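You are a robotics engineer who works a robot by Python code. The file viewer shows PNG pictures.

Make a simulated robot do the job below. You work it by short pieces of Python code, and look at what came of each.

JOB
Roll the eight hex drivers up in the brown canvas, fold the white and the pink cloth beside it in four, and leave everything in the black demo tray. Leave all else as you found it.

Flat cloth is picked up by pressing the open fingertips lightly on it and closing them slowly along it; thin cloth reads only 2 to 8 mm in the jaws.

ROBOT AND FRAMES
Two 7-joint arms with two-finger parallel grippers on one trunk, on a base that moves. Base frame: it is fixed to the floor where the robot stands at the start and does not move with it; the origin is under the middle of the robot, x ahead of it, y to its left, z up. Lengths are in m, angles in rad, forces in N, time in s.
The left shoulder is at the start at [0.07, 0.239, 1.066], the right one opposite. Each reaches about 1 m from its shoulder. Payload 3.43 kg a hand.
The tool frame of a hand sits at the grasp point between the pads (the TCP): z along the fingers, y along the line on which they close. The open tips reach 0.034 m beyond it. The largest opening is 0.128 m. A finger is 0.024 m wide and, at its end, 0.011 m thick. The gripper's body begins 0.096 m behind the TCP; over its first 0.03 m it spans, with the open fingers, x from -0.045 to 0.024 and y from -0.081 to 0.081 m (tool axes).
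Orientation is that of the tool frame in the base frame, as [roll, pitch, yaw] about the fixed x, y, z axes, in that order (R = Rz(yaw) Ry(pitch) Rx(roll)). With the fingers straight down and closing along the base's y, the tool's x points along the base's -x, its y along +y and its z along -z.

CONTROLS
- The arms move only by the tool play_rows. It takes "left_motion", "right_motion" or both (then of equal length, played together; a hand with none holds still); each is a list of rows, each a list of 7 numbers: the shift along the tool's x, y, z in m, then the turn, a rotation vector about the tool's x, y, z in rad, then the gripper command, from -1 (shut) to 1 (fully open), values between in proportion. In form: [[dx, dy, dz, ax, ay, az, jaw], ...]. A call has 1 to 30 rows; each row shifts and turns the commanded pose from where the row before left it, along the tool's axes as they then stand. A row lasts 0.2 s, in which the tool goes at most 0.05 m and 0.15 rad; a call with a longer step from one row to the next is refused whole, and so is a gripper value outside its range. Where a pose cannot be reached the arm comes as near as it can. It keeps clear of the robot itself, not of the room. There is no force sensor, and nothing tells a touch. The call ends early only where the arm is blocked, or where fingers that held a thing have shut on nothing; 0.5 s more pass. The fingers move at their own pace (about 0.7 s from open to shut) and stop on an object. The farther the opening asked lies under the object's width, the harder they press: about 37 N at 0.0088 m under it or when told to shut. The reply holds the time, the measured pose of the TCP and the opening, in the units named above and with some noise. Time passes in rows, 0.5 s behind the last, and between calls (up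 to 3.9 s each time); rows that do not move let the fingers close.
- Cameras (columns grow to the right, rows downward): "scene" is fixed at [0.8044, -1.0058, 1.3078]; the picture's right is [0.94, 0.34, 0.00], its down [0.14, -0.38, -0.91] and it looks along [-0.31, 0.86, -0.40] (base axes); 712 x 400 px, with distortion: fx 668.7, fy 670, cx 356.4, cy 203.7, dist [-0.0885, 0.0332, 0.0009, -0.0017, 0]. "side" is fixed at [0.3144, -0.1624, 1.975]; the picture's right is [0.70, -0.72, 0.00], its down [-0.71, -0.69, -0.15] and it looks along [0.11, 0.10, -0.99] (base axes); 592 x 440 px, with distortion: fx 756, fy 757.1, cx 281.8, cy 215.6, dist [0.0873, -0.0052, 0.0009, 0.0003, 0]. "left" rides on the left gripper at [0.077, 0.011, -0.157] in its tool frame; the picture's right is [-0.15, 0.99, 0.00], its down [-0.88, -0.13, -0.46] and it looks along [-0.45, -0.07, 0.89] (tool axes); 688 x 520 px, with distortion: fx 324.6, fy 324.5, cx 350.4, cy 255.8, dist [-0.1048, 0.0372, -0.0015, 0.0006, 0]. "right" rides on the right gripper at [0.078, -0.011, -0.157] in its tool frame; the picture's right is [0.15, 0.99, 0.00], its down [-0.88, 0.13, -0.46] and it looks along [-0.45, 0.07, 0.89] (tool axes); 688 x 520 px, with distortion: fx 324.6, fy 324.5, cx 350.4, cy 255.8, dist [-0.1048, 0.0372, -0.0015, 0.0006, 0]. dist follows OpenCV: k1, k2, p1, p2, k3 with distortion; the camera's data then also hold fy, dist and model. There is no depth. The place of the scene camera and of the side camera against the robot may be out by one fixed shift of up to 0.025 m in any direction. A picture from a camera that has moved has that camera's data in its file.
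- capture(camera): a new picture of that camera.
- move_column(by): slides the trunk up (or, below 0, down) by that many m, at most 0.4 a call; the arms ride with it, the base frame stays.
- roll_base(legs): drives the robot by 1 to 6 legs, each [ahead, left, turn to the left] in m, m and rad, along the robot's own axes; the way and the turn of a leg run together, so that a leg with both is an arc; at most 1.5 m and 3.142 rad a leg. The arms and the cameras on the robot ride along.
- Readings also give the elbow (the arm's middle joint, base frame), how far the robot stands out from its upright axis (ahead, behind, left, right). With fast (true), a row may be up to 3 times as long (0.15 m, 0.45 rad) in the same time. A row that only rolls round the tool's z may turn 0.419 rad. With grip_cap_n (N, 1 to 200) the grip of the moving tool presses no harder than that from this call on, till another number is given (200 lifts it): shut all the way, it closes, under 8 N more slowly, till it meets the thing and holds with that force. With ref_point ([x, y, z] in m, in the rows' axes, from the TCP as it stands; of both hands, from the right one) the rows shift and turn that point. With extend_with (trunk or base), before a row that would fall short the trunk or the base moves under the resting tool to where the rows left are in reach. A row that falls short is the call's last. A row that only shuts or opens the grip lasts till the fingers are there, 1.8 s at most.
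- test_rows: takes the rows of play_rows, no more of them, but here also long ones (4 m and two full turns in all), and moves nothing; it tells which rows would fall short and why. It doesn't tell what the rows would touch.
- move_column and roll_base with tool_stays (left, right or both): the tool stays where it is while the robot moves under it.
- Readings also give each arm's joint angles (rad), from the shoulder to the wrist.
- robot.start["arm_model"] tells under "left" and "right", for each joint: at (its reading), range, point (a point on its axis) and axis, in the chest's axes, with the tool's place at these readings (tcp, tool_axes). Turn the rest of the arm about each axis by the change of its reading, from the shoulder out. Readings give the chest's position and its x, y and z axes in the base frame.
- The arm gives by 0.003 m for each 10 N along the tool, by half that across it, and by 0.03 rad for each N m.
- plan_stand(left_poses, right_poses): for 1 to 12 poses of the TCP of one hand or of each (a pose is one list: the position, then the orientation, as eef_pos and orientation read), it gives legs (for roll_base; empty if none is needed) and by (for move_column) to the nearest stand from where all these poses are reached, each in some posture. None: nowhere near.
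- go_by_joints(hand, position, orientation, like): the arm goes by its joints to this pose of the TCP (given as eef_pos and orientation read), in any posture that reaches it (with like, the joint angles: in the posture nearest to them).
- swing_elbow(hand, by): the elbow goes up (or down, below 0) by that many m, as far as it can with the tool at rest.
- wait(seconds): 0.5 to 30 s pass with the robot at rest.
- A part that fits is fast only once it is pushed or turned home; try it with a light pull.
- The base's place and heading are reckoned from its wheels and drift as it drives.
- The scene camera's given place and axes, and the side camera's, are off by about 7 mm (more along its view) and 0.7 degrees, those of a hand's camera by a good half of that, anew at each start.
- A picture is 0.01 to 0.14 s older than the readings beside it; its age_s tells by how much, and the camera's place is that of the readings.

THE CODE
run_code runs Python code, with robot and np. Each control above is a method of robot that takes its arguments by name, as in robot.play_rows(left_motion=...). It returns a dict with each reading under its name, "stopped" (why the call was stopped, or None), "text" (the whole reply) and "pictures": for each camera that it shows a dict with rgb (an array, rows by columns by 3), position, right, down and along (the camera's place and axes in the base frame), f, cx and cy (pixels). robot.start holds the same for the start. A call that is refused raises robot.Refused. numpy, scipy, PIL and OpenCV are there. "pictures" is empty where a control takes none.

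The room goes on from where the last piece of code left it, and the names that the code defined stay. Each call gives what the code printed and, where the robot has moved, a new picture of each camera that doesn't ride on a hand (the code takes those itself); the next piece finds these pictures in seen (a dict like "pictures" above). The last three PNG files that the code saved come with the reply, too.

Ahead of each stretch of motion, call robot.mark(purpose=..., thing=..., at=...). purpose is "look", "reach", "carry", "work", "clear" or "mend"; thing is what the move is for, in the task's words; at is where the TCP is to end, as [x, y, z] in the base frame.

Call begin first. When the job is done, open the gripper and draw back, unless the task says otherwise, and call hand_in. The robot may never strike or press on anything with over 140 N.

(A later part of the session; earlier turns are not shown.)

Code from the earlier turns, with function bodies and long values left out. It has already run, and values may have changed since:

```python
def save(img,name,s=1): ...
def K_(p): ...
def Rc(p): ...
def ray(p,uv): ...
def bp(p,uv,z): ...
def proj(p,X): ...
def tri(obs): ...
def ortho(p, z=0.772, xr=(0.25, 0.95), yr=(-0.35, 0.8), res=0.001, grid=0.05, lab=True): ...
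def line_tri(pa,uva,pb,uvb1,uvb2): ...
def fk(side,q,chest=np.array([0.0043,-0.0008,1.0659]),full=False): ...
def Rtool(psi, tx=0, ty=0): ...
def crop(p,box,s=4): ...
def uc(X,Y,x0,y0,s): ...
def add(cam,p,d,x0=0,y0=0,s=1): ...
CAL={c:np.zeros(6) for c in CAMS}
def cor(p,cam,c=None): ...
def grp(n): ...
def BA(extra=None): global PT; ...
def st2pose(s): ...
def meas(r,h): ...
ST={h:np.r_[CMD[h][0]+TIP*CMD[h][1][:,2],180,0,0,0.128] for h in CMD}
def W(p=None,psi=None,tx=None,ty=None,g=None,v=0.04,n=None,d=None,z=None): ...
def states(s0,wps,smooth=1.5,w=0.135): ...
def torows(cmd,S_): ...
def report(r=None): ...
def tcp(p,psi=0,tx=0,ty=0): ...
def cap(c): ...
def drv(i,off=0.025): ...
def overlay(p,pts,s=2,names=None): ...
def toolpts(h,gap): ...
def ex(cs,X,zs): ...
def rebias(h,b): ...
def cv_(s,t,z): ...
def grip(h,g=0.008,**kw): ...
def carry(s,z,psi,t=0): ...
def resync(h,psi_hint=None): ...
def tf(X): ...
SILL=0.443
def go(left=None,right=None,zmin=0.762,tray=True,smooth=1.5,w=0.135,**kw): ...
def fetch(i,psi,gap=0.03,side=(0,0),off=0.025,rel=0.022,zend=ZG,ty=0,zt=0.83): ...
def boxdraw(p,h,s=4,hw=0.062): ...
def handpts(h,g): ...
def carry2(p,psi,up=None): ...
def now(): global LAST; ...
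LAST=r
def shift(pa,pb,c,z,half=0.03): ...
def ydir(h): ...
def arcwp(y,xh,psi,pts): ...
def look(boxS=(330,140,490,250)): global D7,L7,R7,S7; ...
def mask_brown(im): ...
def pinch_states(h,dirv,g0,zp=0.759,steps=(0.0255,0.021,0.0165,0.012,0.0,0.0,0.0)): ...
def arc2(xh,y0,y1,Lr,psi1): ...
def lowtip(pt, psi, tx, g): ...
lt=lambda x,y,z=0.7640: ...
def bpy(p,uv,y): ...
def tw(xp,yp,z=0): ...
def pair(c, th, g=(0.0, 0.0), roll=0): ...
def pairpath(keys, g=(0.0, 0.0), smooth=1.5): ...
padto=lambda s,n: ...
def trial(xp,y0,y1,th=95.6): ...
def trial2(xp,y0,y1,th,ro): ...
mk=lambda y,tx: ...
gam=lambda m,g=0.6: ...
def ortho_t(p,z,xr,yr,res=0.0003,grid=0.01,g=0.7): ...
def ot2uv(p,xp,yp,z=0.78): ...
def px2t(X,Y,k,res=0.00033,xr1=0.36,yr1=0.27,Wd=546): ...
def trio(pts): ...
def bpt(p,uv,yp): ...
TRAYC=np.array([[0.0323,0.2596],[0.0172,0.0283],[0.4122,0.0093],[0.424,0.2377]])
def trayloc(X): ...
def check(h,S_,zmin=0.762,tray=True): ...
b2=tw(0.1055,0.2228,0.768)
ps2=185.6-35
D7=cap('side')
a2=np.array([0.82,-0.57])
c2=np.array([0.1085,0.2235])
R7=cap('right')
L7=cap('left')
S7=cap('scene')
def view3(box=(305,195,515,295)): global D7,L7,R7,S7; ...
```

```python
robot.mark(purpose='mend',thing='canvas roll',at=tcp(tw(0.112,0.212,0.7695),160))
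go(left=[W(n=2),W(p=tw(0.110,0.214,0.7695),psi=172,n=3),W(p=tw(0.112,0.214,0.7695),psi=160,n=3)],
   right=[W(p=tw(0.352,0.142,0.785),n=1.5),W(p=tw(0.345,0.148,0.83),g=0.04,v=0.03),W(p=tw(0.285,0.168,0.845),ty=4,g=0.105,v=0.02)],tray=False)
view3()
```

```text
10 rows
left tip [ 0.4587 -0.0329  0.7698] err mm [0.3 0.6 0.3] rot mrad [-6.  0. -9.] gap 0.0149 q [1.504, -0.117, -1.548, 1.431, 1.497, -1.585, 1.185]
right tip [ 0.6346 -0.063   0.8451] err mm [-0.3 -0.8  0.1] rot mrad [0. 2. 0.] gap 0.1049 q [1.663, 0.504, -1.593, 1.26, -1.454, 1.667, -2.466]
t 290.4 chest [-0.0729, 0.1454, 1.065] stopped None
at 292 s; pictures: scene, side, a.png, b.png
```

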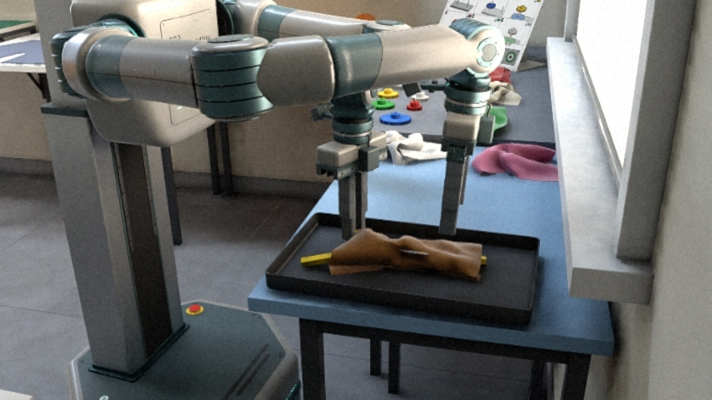

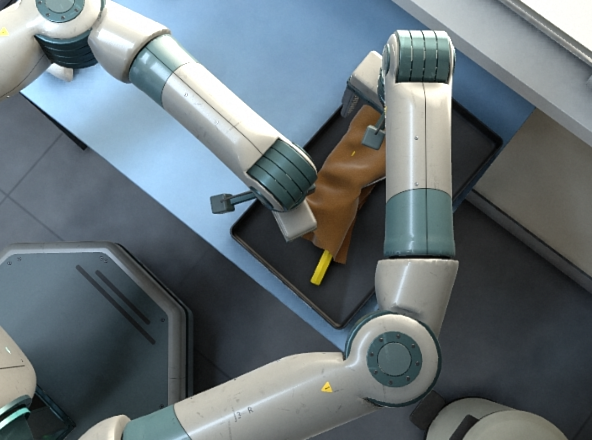

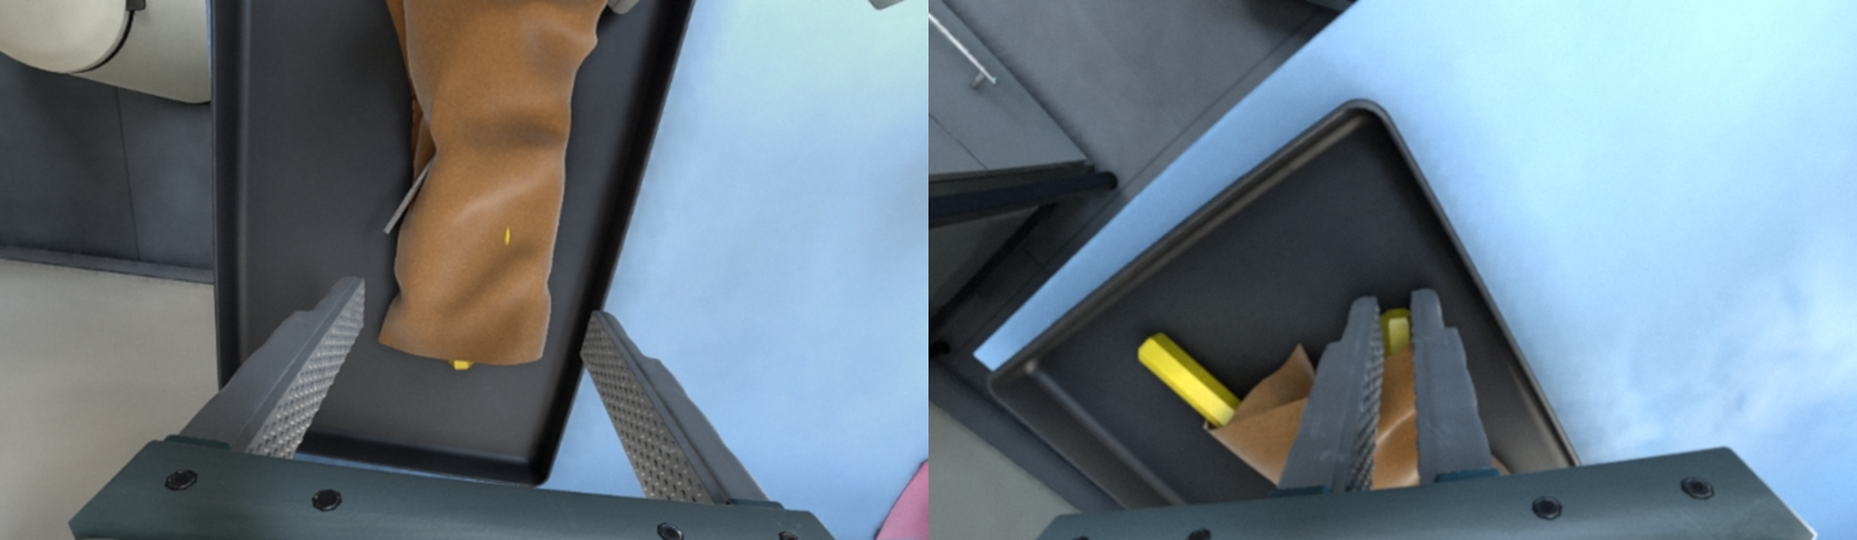

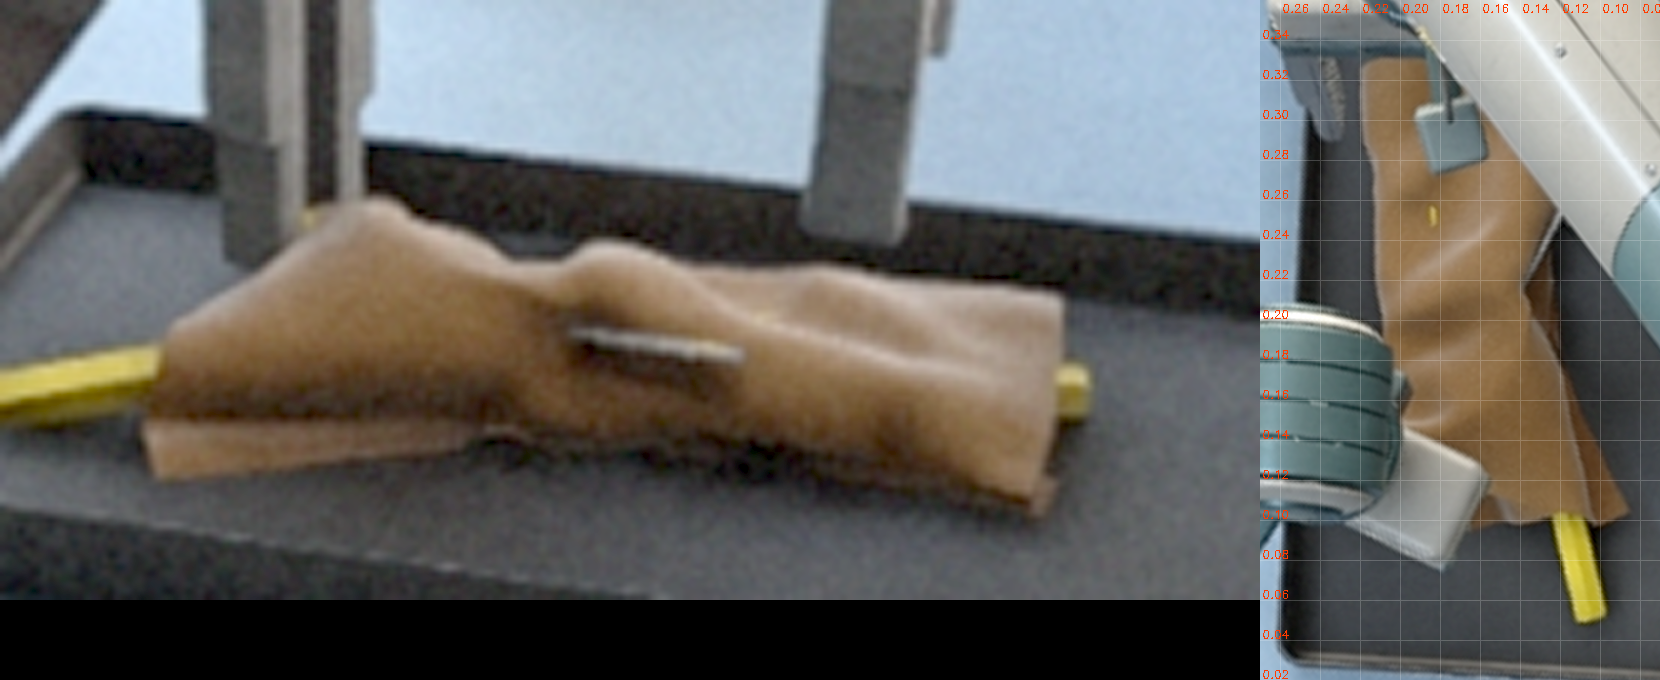

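```python
Lb4=cap('left');Rb4=cap('right');Db4=cap('side');Sb4=cap('scene')
robot.mark(purpose='clear',thing='skew hex driver',at=tcp(tw(0.112,0.214,0.84),175))
go(left=[W(g=0.024,n=1.5),W(z=0.80,v=0.015),W(p=tw(0.112,0.214,0.84),psi=178,ty=-8,g=0.028,v=0.02)],right=[W(n=3),W(p=tw(0.285,0.20,0.86),g=0.05,v=0.02)],tray=False,quiet=True)
def base_move(leg):
    global LAST
    r=robot.roll_base(legs=[leg]); LAST=r
    for h in('left','right'): resync(h)
    print(r['robot x, y, heading'],r['stopped'])
robot.mark(purpose='mend',thing='loose end of the brown canvas',at=tcp(tw(0.10,0.10,0.84),178))
base_move([0.0,-0.115,0.0])
view3()
save(np.hstack([ortho_t(L7,0.766,(0.02,0.24),(0.0,0.27),res=0.0003,grid=0.02),ortho_t(R7,0.766,(0.20,0.42),(0.0,0.27),res=0.0003,grid=0.02)]),'c.png')
```

```text
left [  0.4596  -0.1482   0.8387 177.9259   0.0278  -8.0277   0.028 ]
right [  0.6328  -0.1452   0.8596 185.0583   0.1258   4.1526   0.05  ]
[-0.0758, 0.0348, 0.006] None
at 302 s; pictures: scene, side, a.png, b.png, c.png
```

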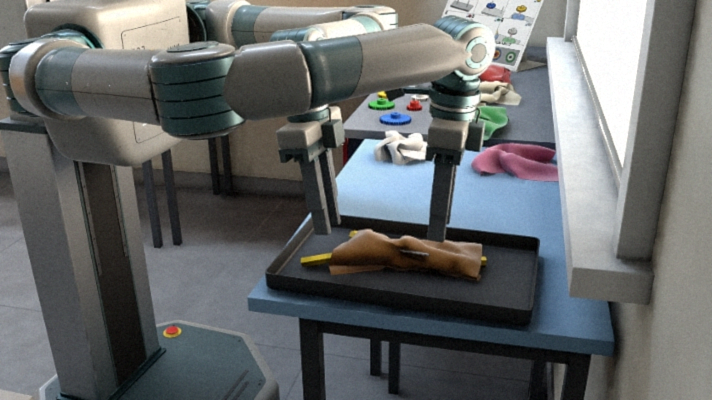

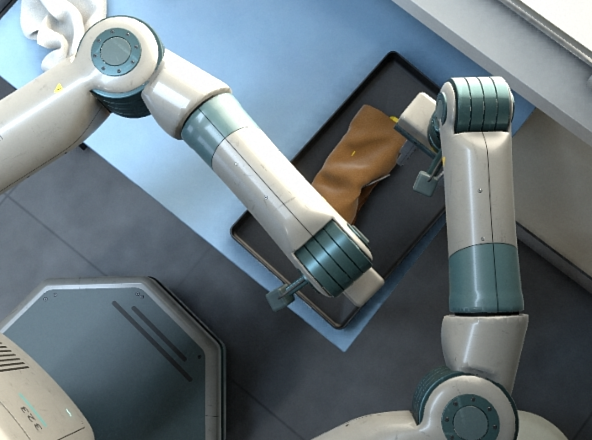

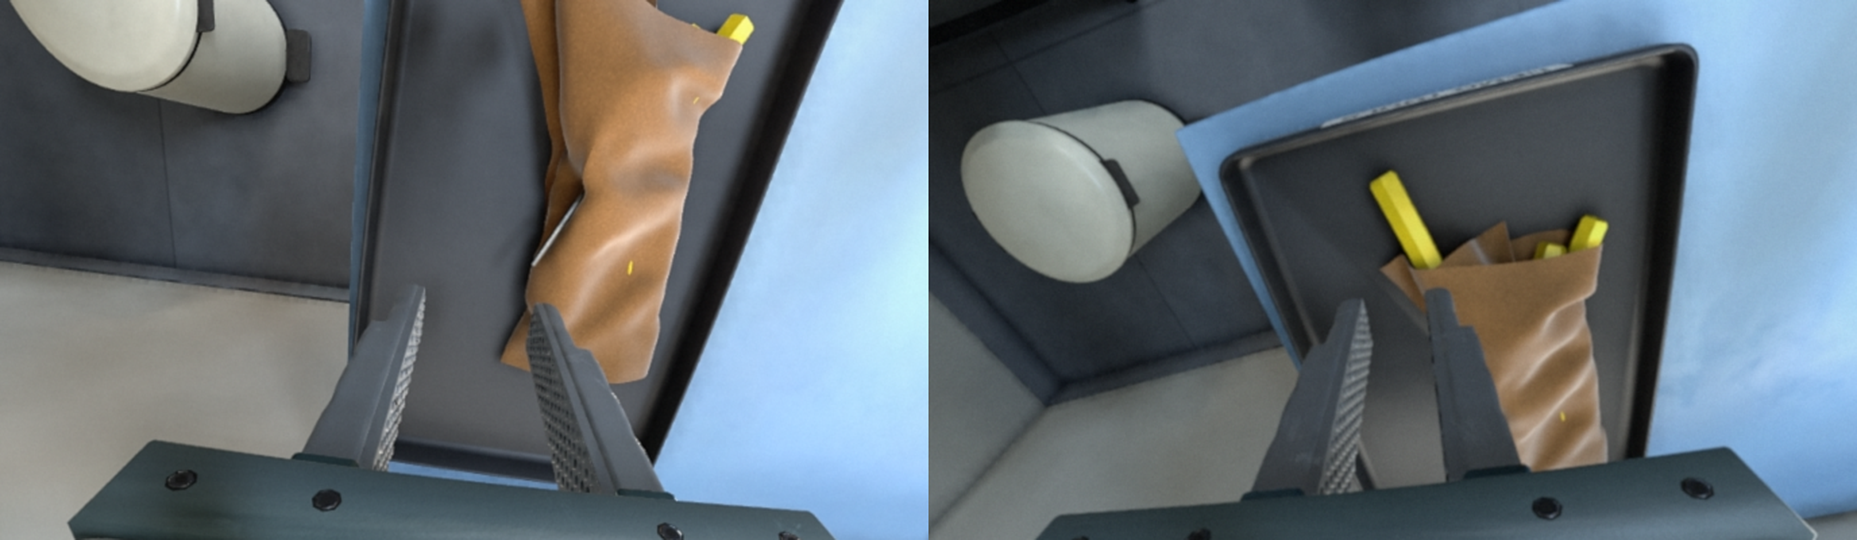

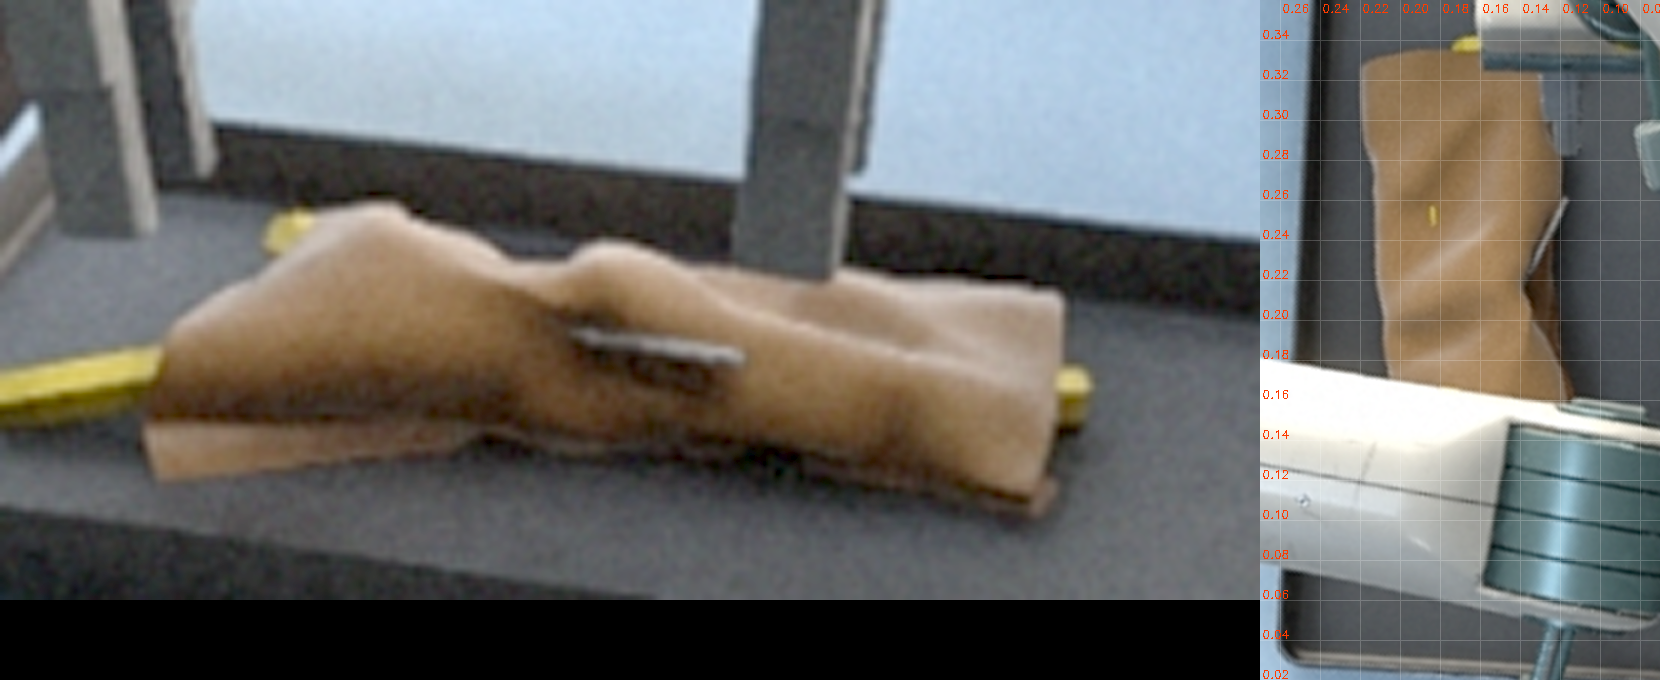

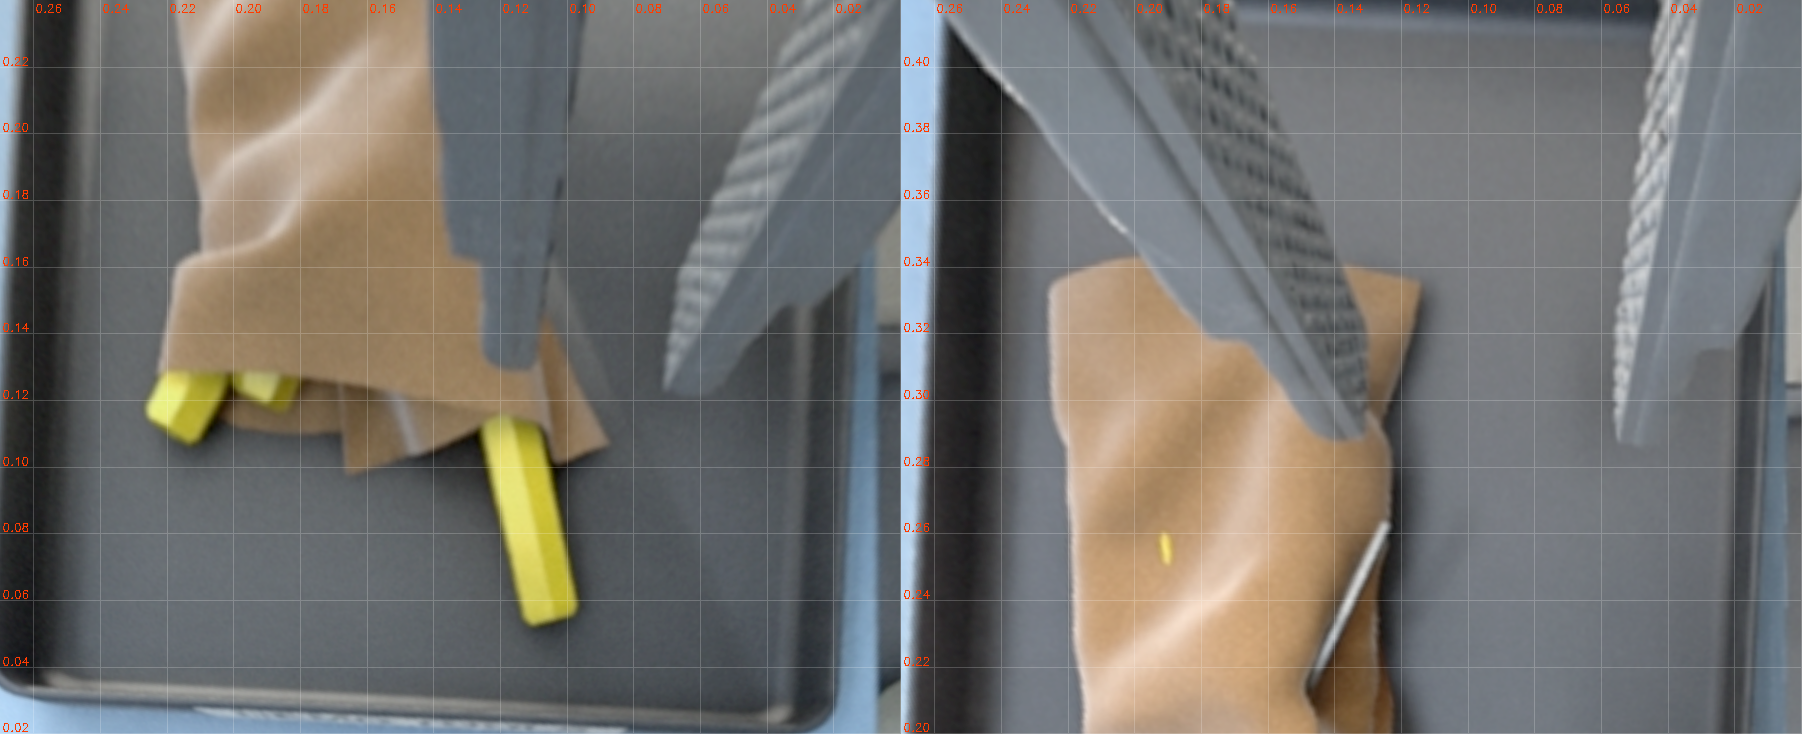

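```python
Lpre=Lb4
ims=[ortho_t(p,0.788,(0.0,0.14),(0.0,0.28),res=0.00025,grid=0.01) for p in(Lpre,L7)]
save(np.vstack(ims),'a.png')
ims=[ortho_t(p,0.79,(0.22,0.30),(0.11,0.21),res=0.0002,grid=0.01) for p in(Rb4,R7,D7)]
ims2=[ortho_t(p,0.772,(0.04,0.12),(0.08,0.18),res=0.0002,grid=0.01) for p in(Lpre,L7,Db4)]
save(np.vstack([np.hstack(ims),np.hstack(ims2)]),'b.png')
print(CAL)
```

```text
{'scene': array([ 0.0015,  0.0201, -0.0062, -0.0013, -0.0039, -0.0143]), 'side': array([ 0.0078,  0.0021,  0.0135, -0.004 ,  0.0022, -0.0024]), 'left': array([ 0.0027, -0.0034,  0.002 , -0.0025,  0.0031,  0.0046]), 'right': array([-0.0015, -0.0041,  0.0012, -0.0055,  0.0009, -0.0008])}
at 302 s; pictures: a.png, b.png
```

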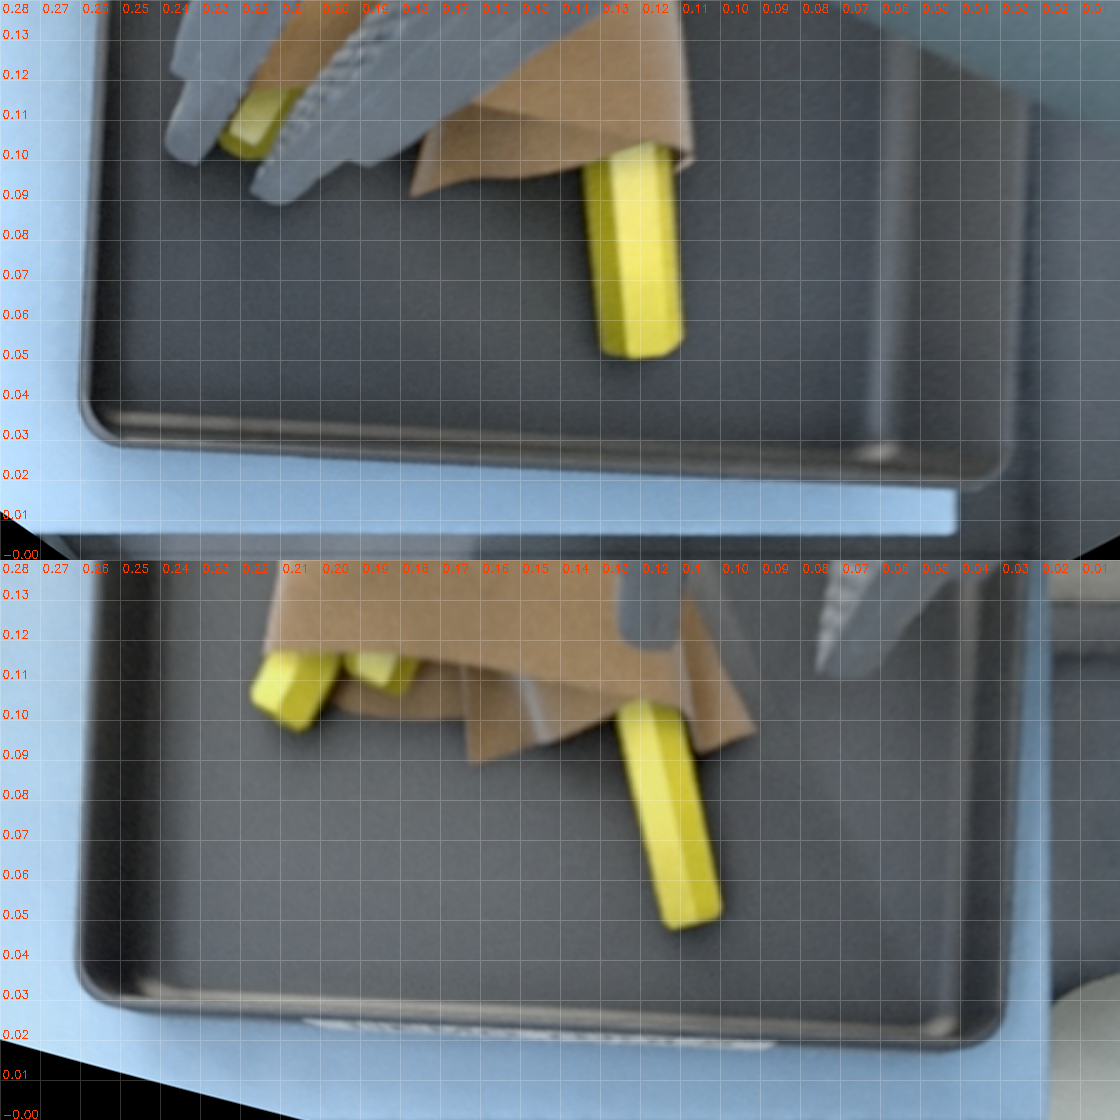

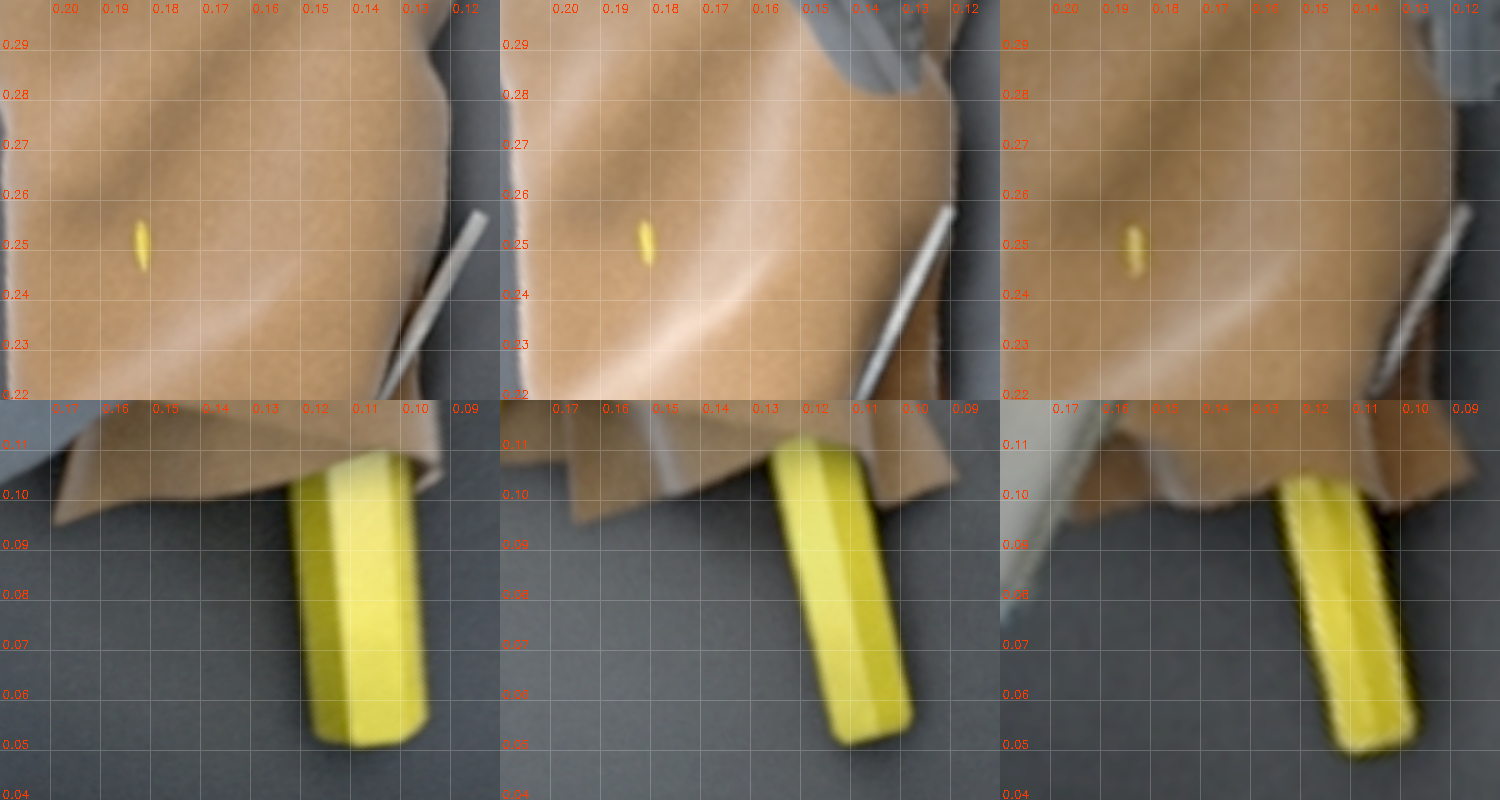

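```python
Cn=np.array([0.106,0.088]); e_=np.array([0.91,0.41]); n_=np.array([-0.41,0.91]); c_=Cn+0.020*e_-0.003*n_
robot.mark(purpose='mend',thing='loose end of the brown canvas',at=tcp(tw(*c_,0.7628),120))
go(left=[W(p=tw(*c_,0.815),psi=130,ty=0,tx=0,g=0.03),W(p=tw(*c_,0.79),psi=120,v=0.02)],right=[W(p=tw(0.31,0.105,0.85),psi=115,tx=0,ty=0,g=0.03)])
view3()
save(ortho_t(L7,0.766,(0.06,0.22),(0.04,0.20),res=0.0002,grid=0.01),'c.png')
```

```text
11 rows
left tip [ 0.4834 -0.1514  0.7909] err mm [-0.1  0.5  0.9] rot mrad [ 0. -0.  2.] gap 0.0304 q [1.529, -0.143, -1.525, 1.332, 1.513, -1.607, 0.422]
right tip [ 0.6661 -0.1213  0.8505] err mm [0.  1.1 0.5] rot mrad [ 2.  1. -3.] gap 0.0307 q [1.676, 0.389, -1.614, 1.176, -1.482, 1.6, -1.213]
t 305.2 chest [-0.072, 0.0314, 1.0685] stopped None
at 305 s; pictures: scene, side, a.png, b.png, c.png
```

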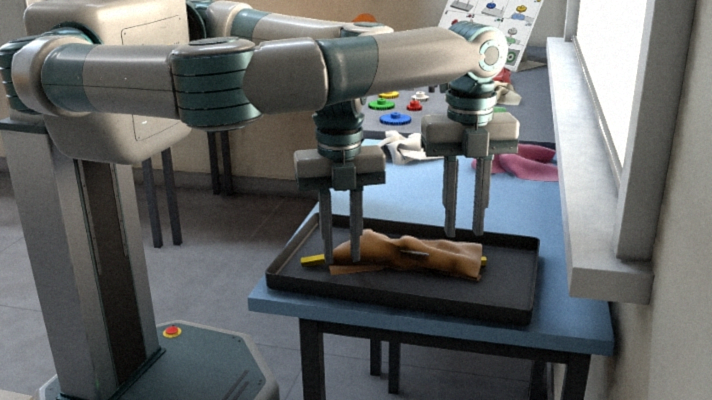

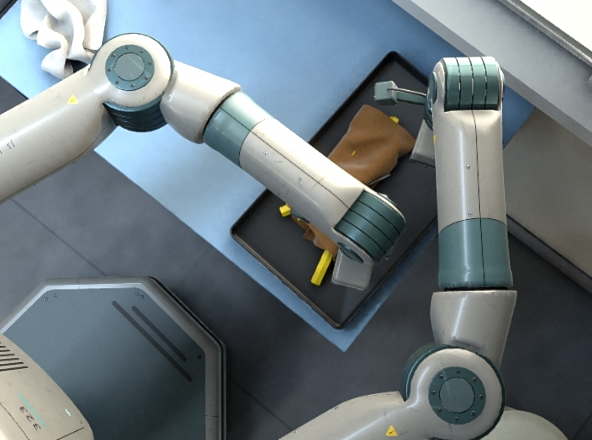

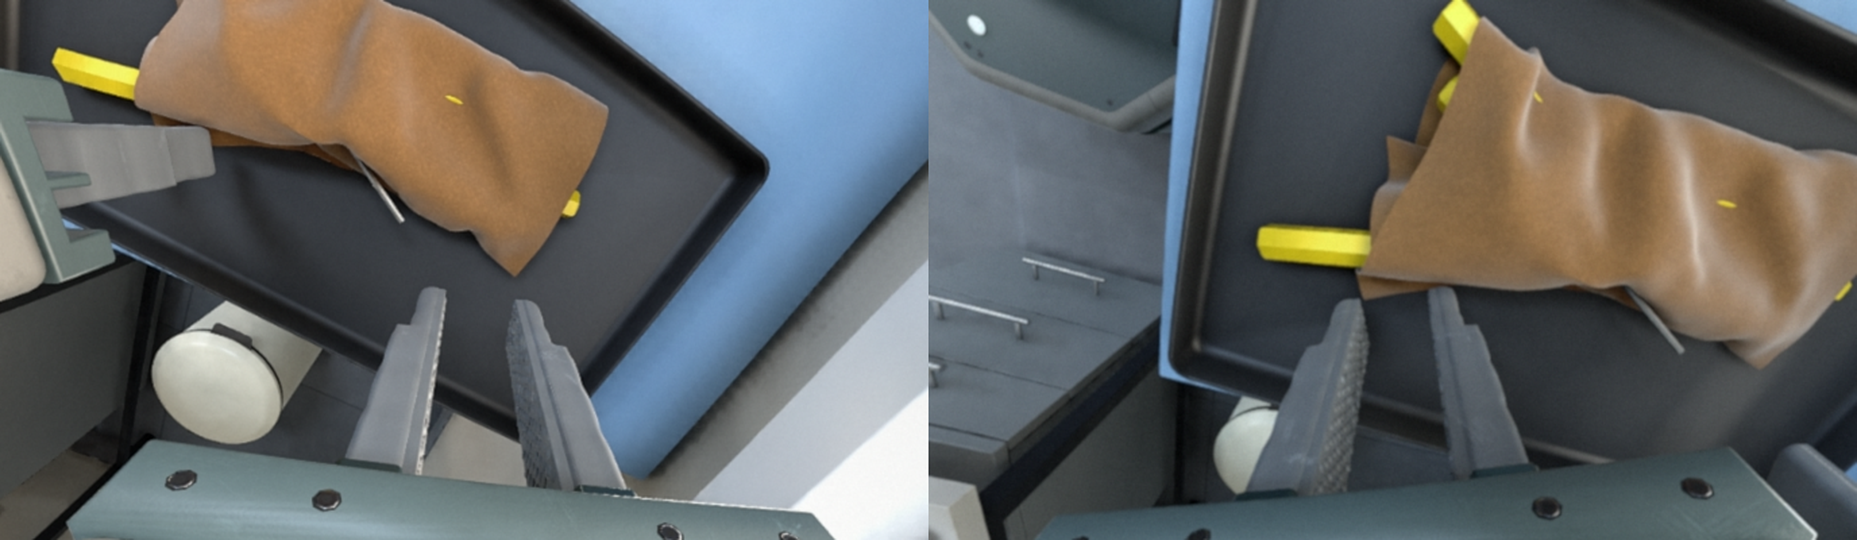

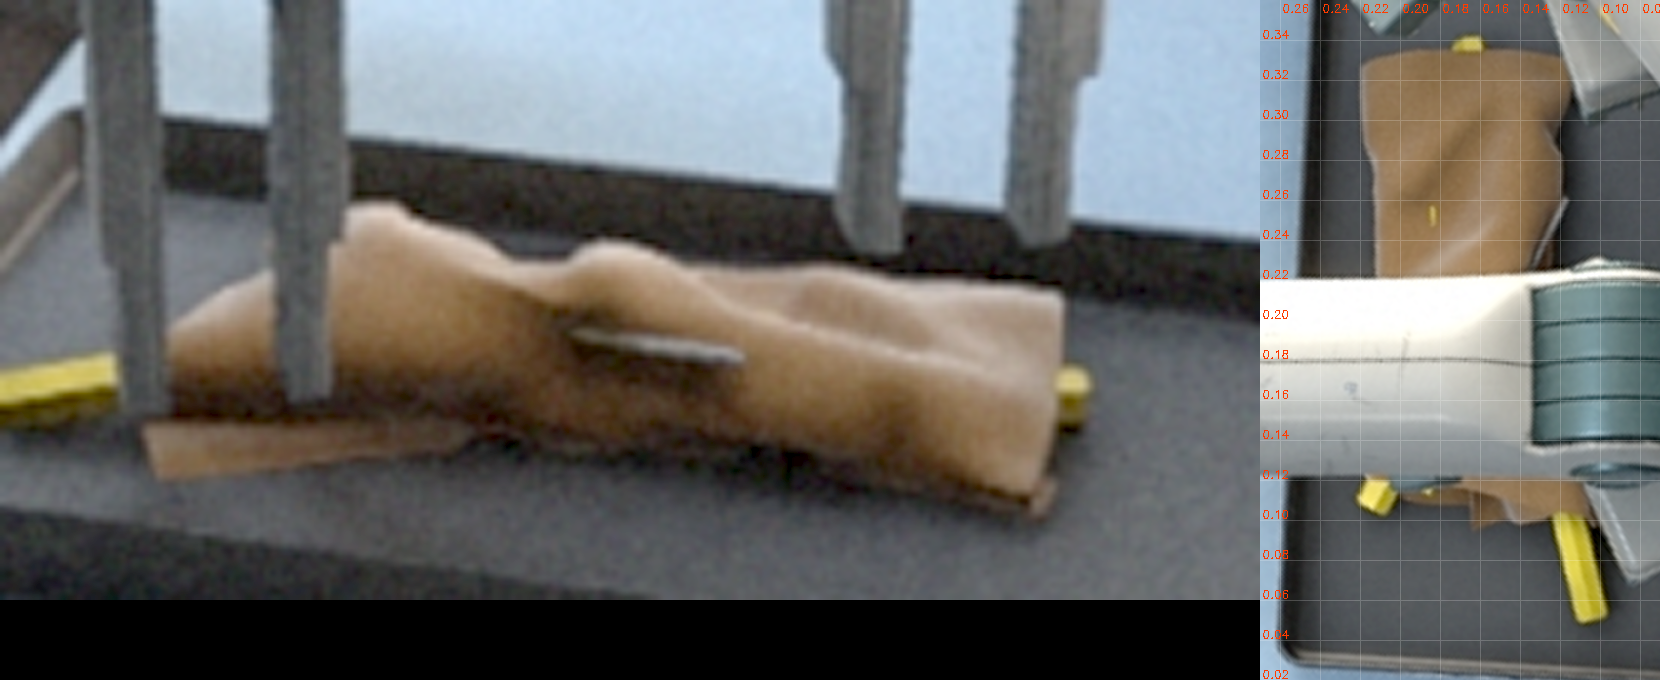

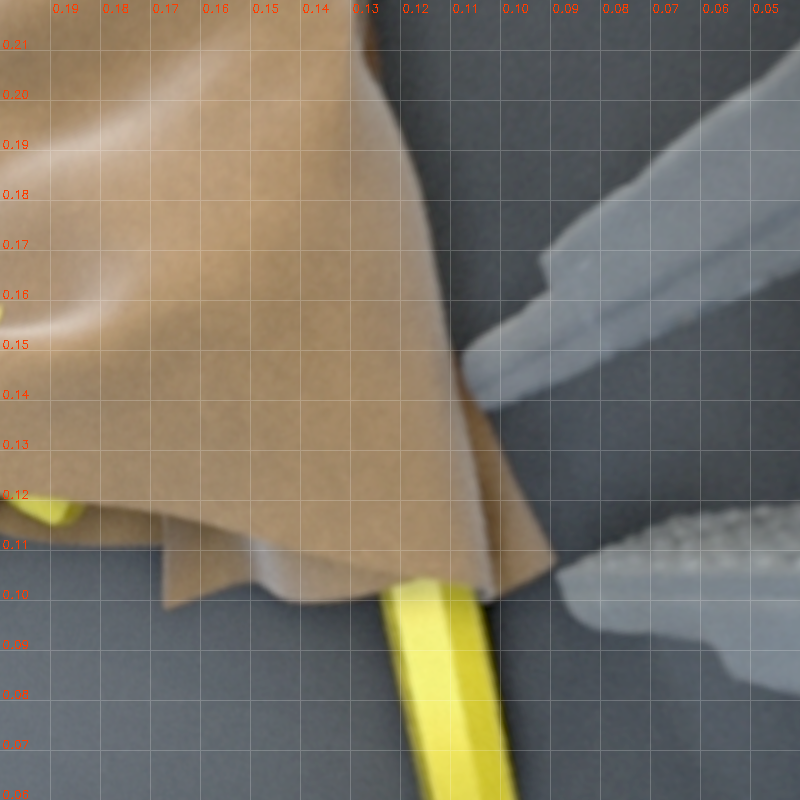

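```python
c_=np.array([0.1075,0.0888])+0.020*e_-0.0025*n_
def close_rows(h,g0,zp,dirv=(0,0,0),steps=None):
    steps=steps or tuple(np.linspace(g0,0.012,int(np.ceil((g0-0.012)/0.0045))+1)[1:])+(0.0,0.0,0.0)
    return pinch_states(h,dirv,g0,zp,steps)
robot.mark(purpose='mend',thing='loose end of the brown canvas',at=tcp(tw(*c_,0.7628),120))
go(left=[W(p=tw(*c_,0.772),v=0.012),W(z=0.7628,v=0.005)],zmin=0.757,tray=False)
go(left=close_rows('left',0.03,0.7628),zmin=0.757,tray=False)
view3()
```

```text
5 rows
left tip [ 0.4846 -0.1497  0.7651] err mm [-0.1  0.9  2.3] rot mrad [ 1. -1.  2.] gap 0.0304 q [1.492, -0.141, -1.548, 1.326, 1.48, -1.583, 0.415]
right tip [ 0.6658 -0.1214  0.8505] err mm [-0.3  1.   0.5] rot mrad [ 2.  1. -3.] gap 0.0307 q [1.676, 0.391, -1.614, 1.178, -1.482, 1.6, -1.213]
t 306.9 chest [-0.0723, 0.0316, 1.0686] stopped None
7 rows
left tip [ 0.4844 -0.1496  0.7652] err mm [-0.4  1.   2.4] rot mrad [ 0. -4.  2.] gap 0.0023 q [1.492, -0.14, -1.548, 1.332, 1.478, -1.583, 0.419]
right tip [ 0.6659 -0.1214  0.8504] err mm [-0.2  1.   0.4] rot mrad [ 2.  1. -3.] gap 0.0307 q [1.676, 0.391, -1.614, 1.176, -1.482, 1.6, -1.213]
t 313.7 chest [-0.0722, 0.0315, 1.0685] stopped None
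at 315 s; pictures: scene, side, a.png, b.png
```

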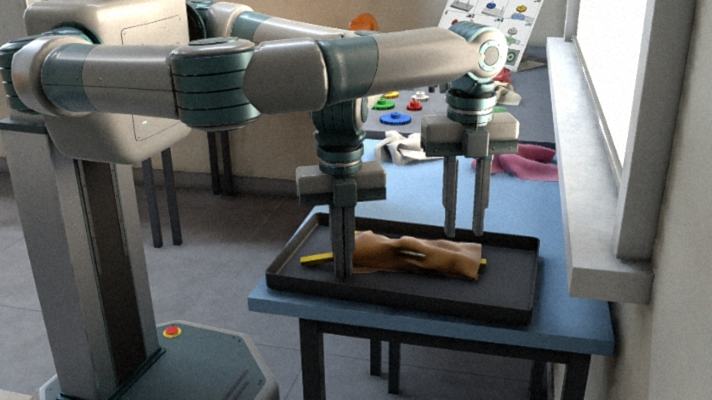

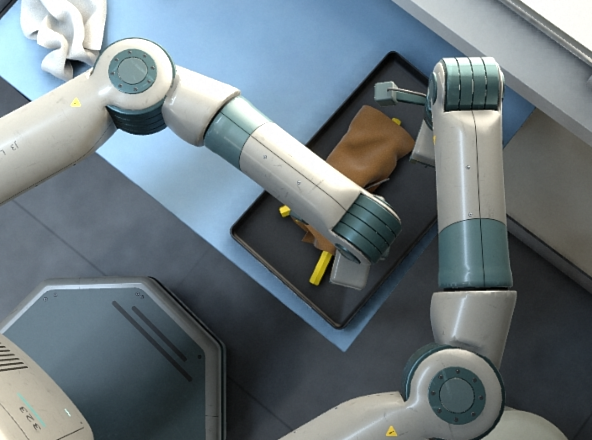

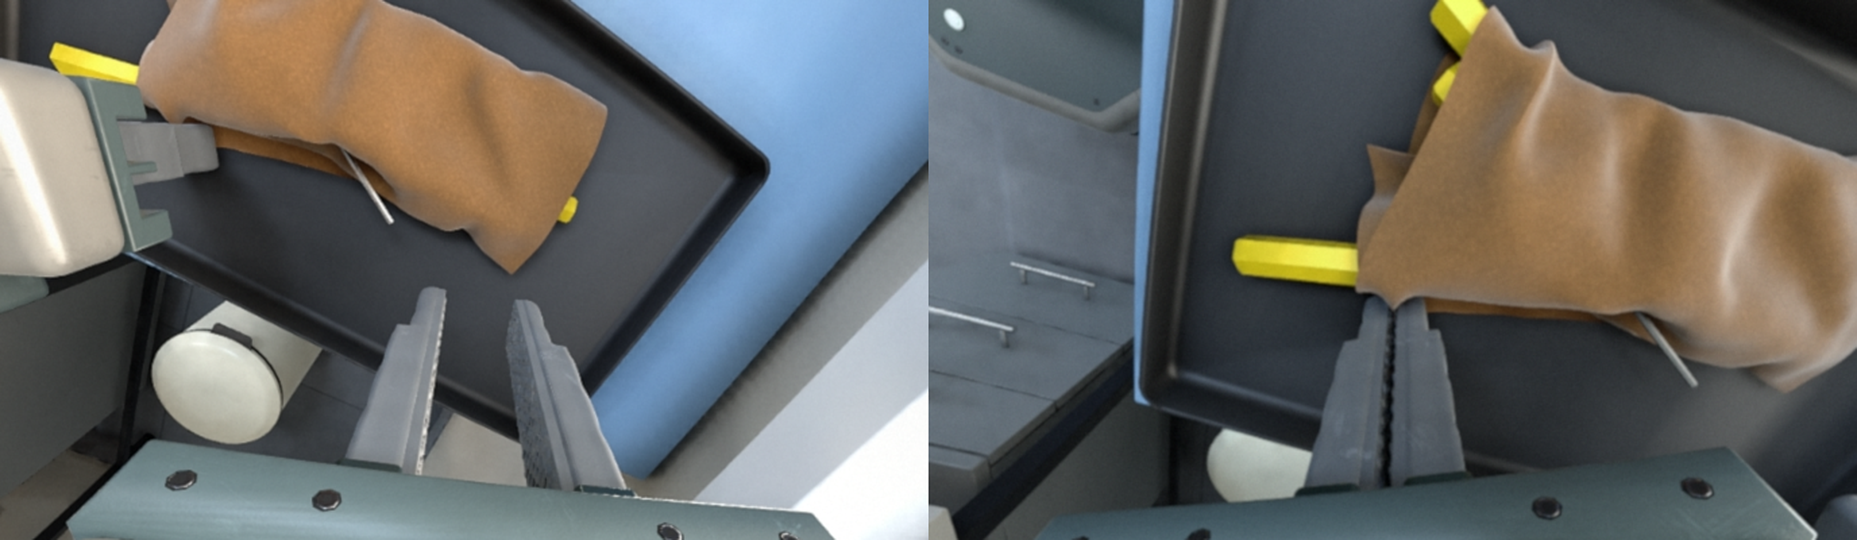

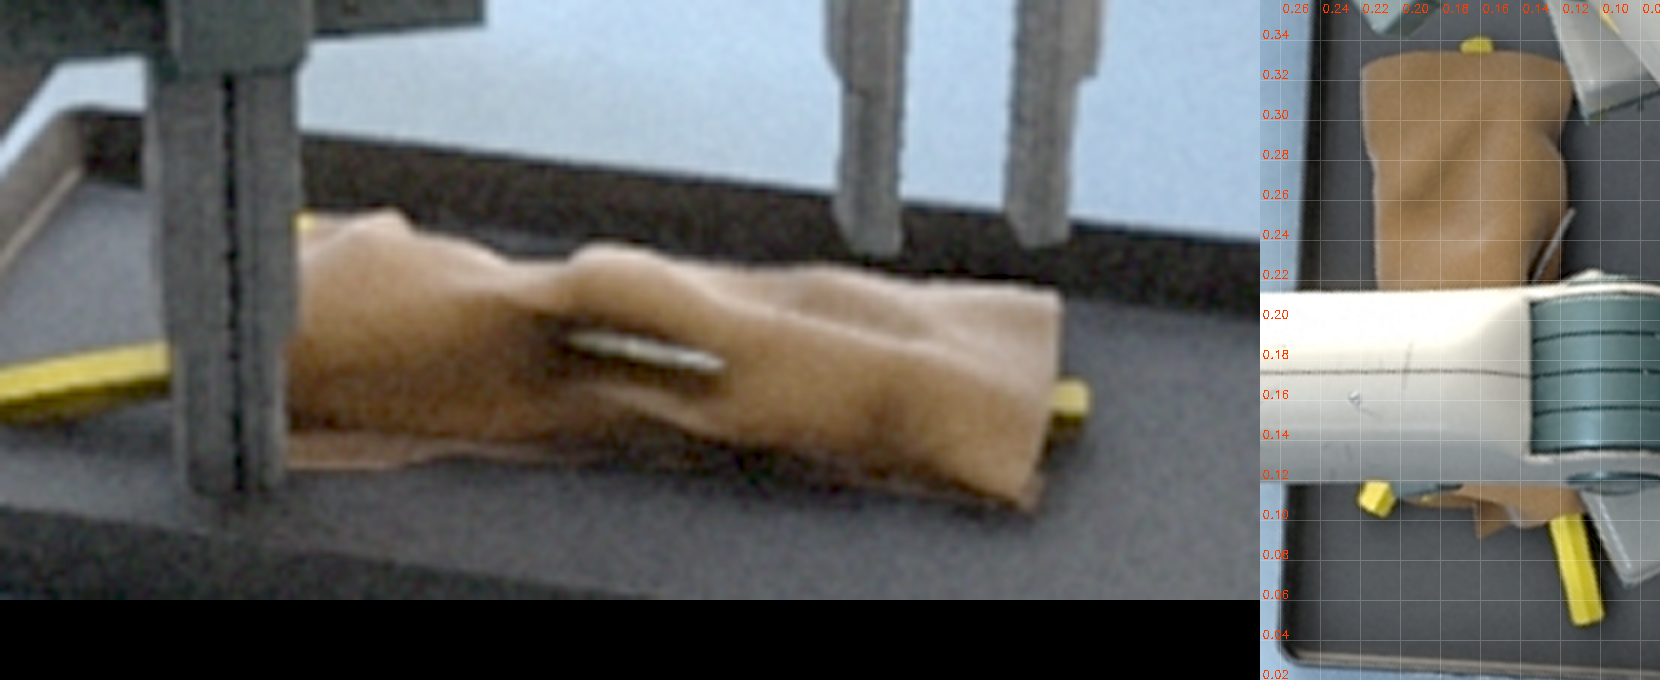

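```python
robot.mark(purpose='mend',thing='loose end of the brown canvas',at=tcp(tw(0.12,0.125,0.85),105))
go(left=[W(p=tw(0.126,0.092,0.785),v=0.012),W(p=tw(0.122,0.10,0.82),psi=112,v=0.015),W(p=tw(0.12,0.125,0.85),psi=105,v=0.015)],zmin=0.757,tray=False)
view3(box=(295,185,505,295))
```

```text
9 rows
left tip [ 0.4747 -0.1204  0.851 ] err mm [-0.4  0.8  1. ] rot mrad [-2. -2.  0.] gap 0.0023 q [1.609, -0.066, -1.463, 1.449, 1.588, -1.676, 0.204]
right tip [ 0.666  -0.1222  0.8499] err mm [-0.1  0.2 -0.1] rot mrad [ 2.  1. -3.] gap 0.0307 q [1.682, 0.393, -1.625, 1.178, -1.473, 1.597, -1.213]
t 318.3 chest [-0.0718, 0.0314, 1.0672] stopped None
at 318 s; pictures: scene, side, a.png, b.png
```

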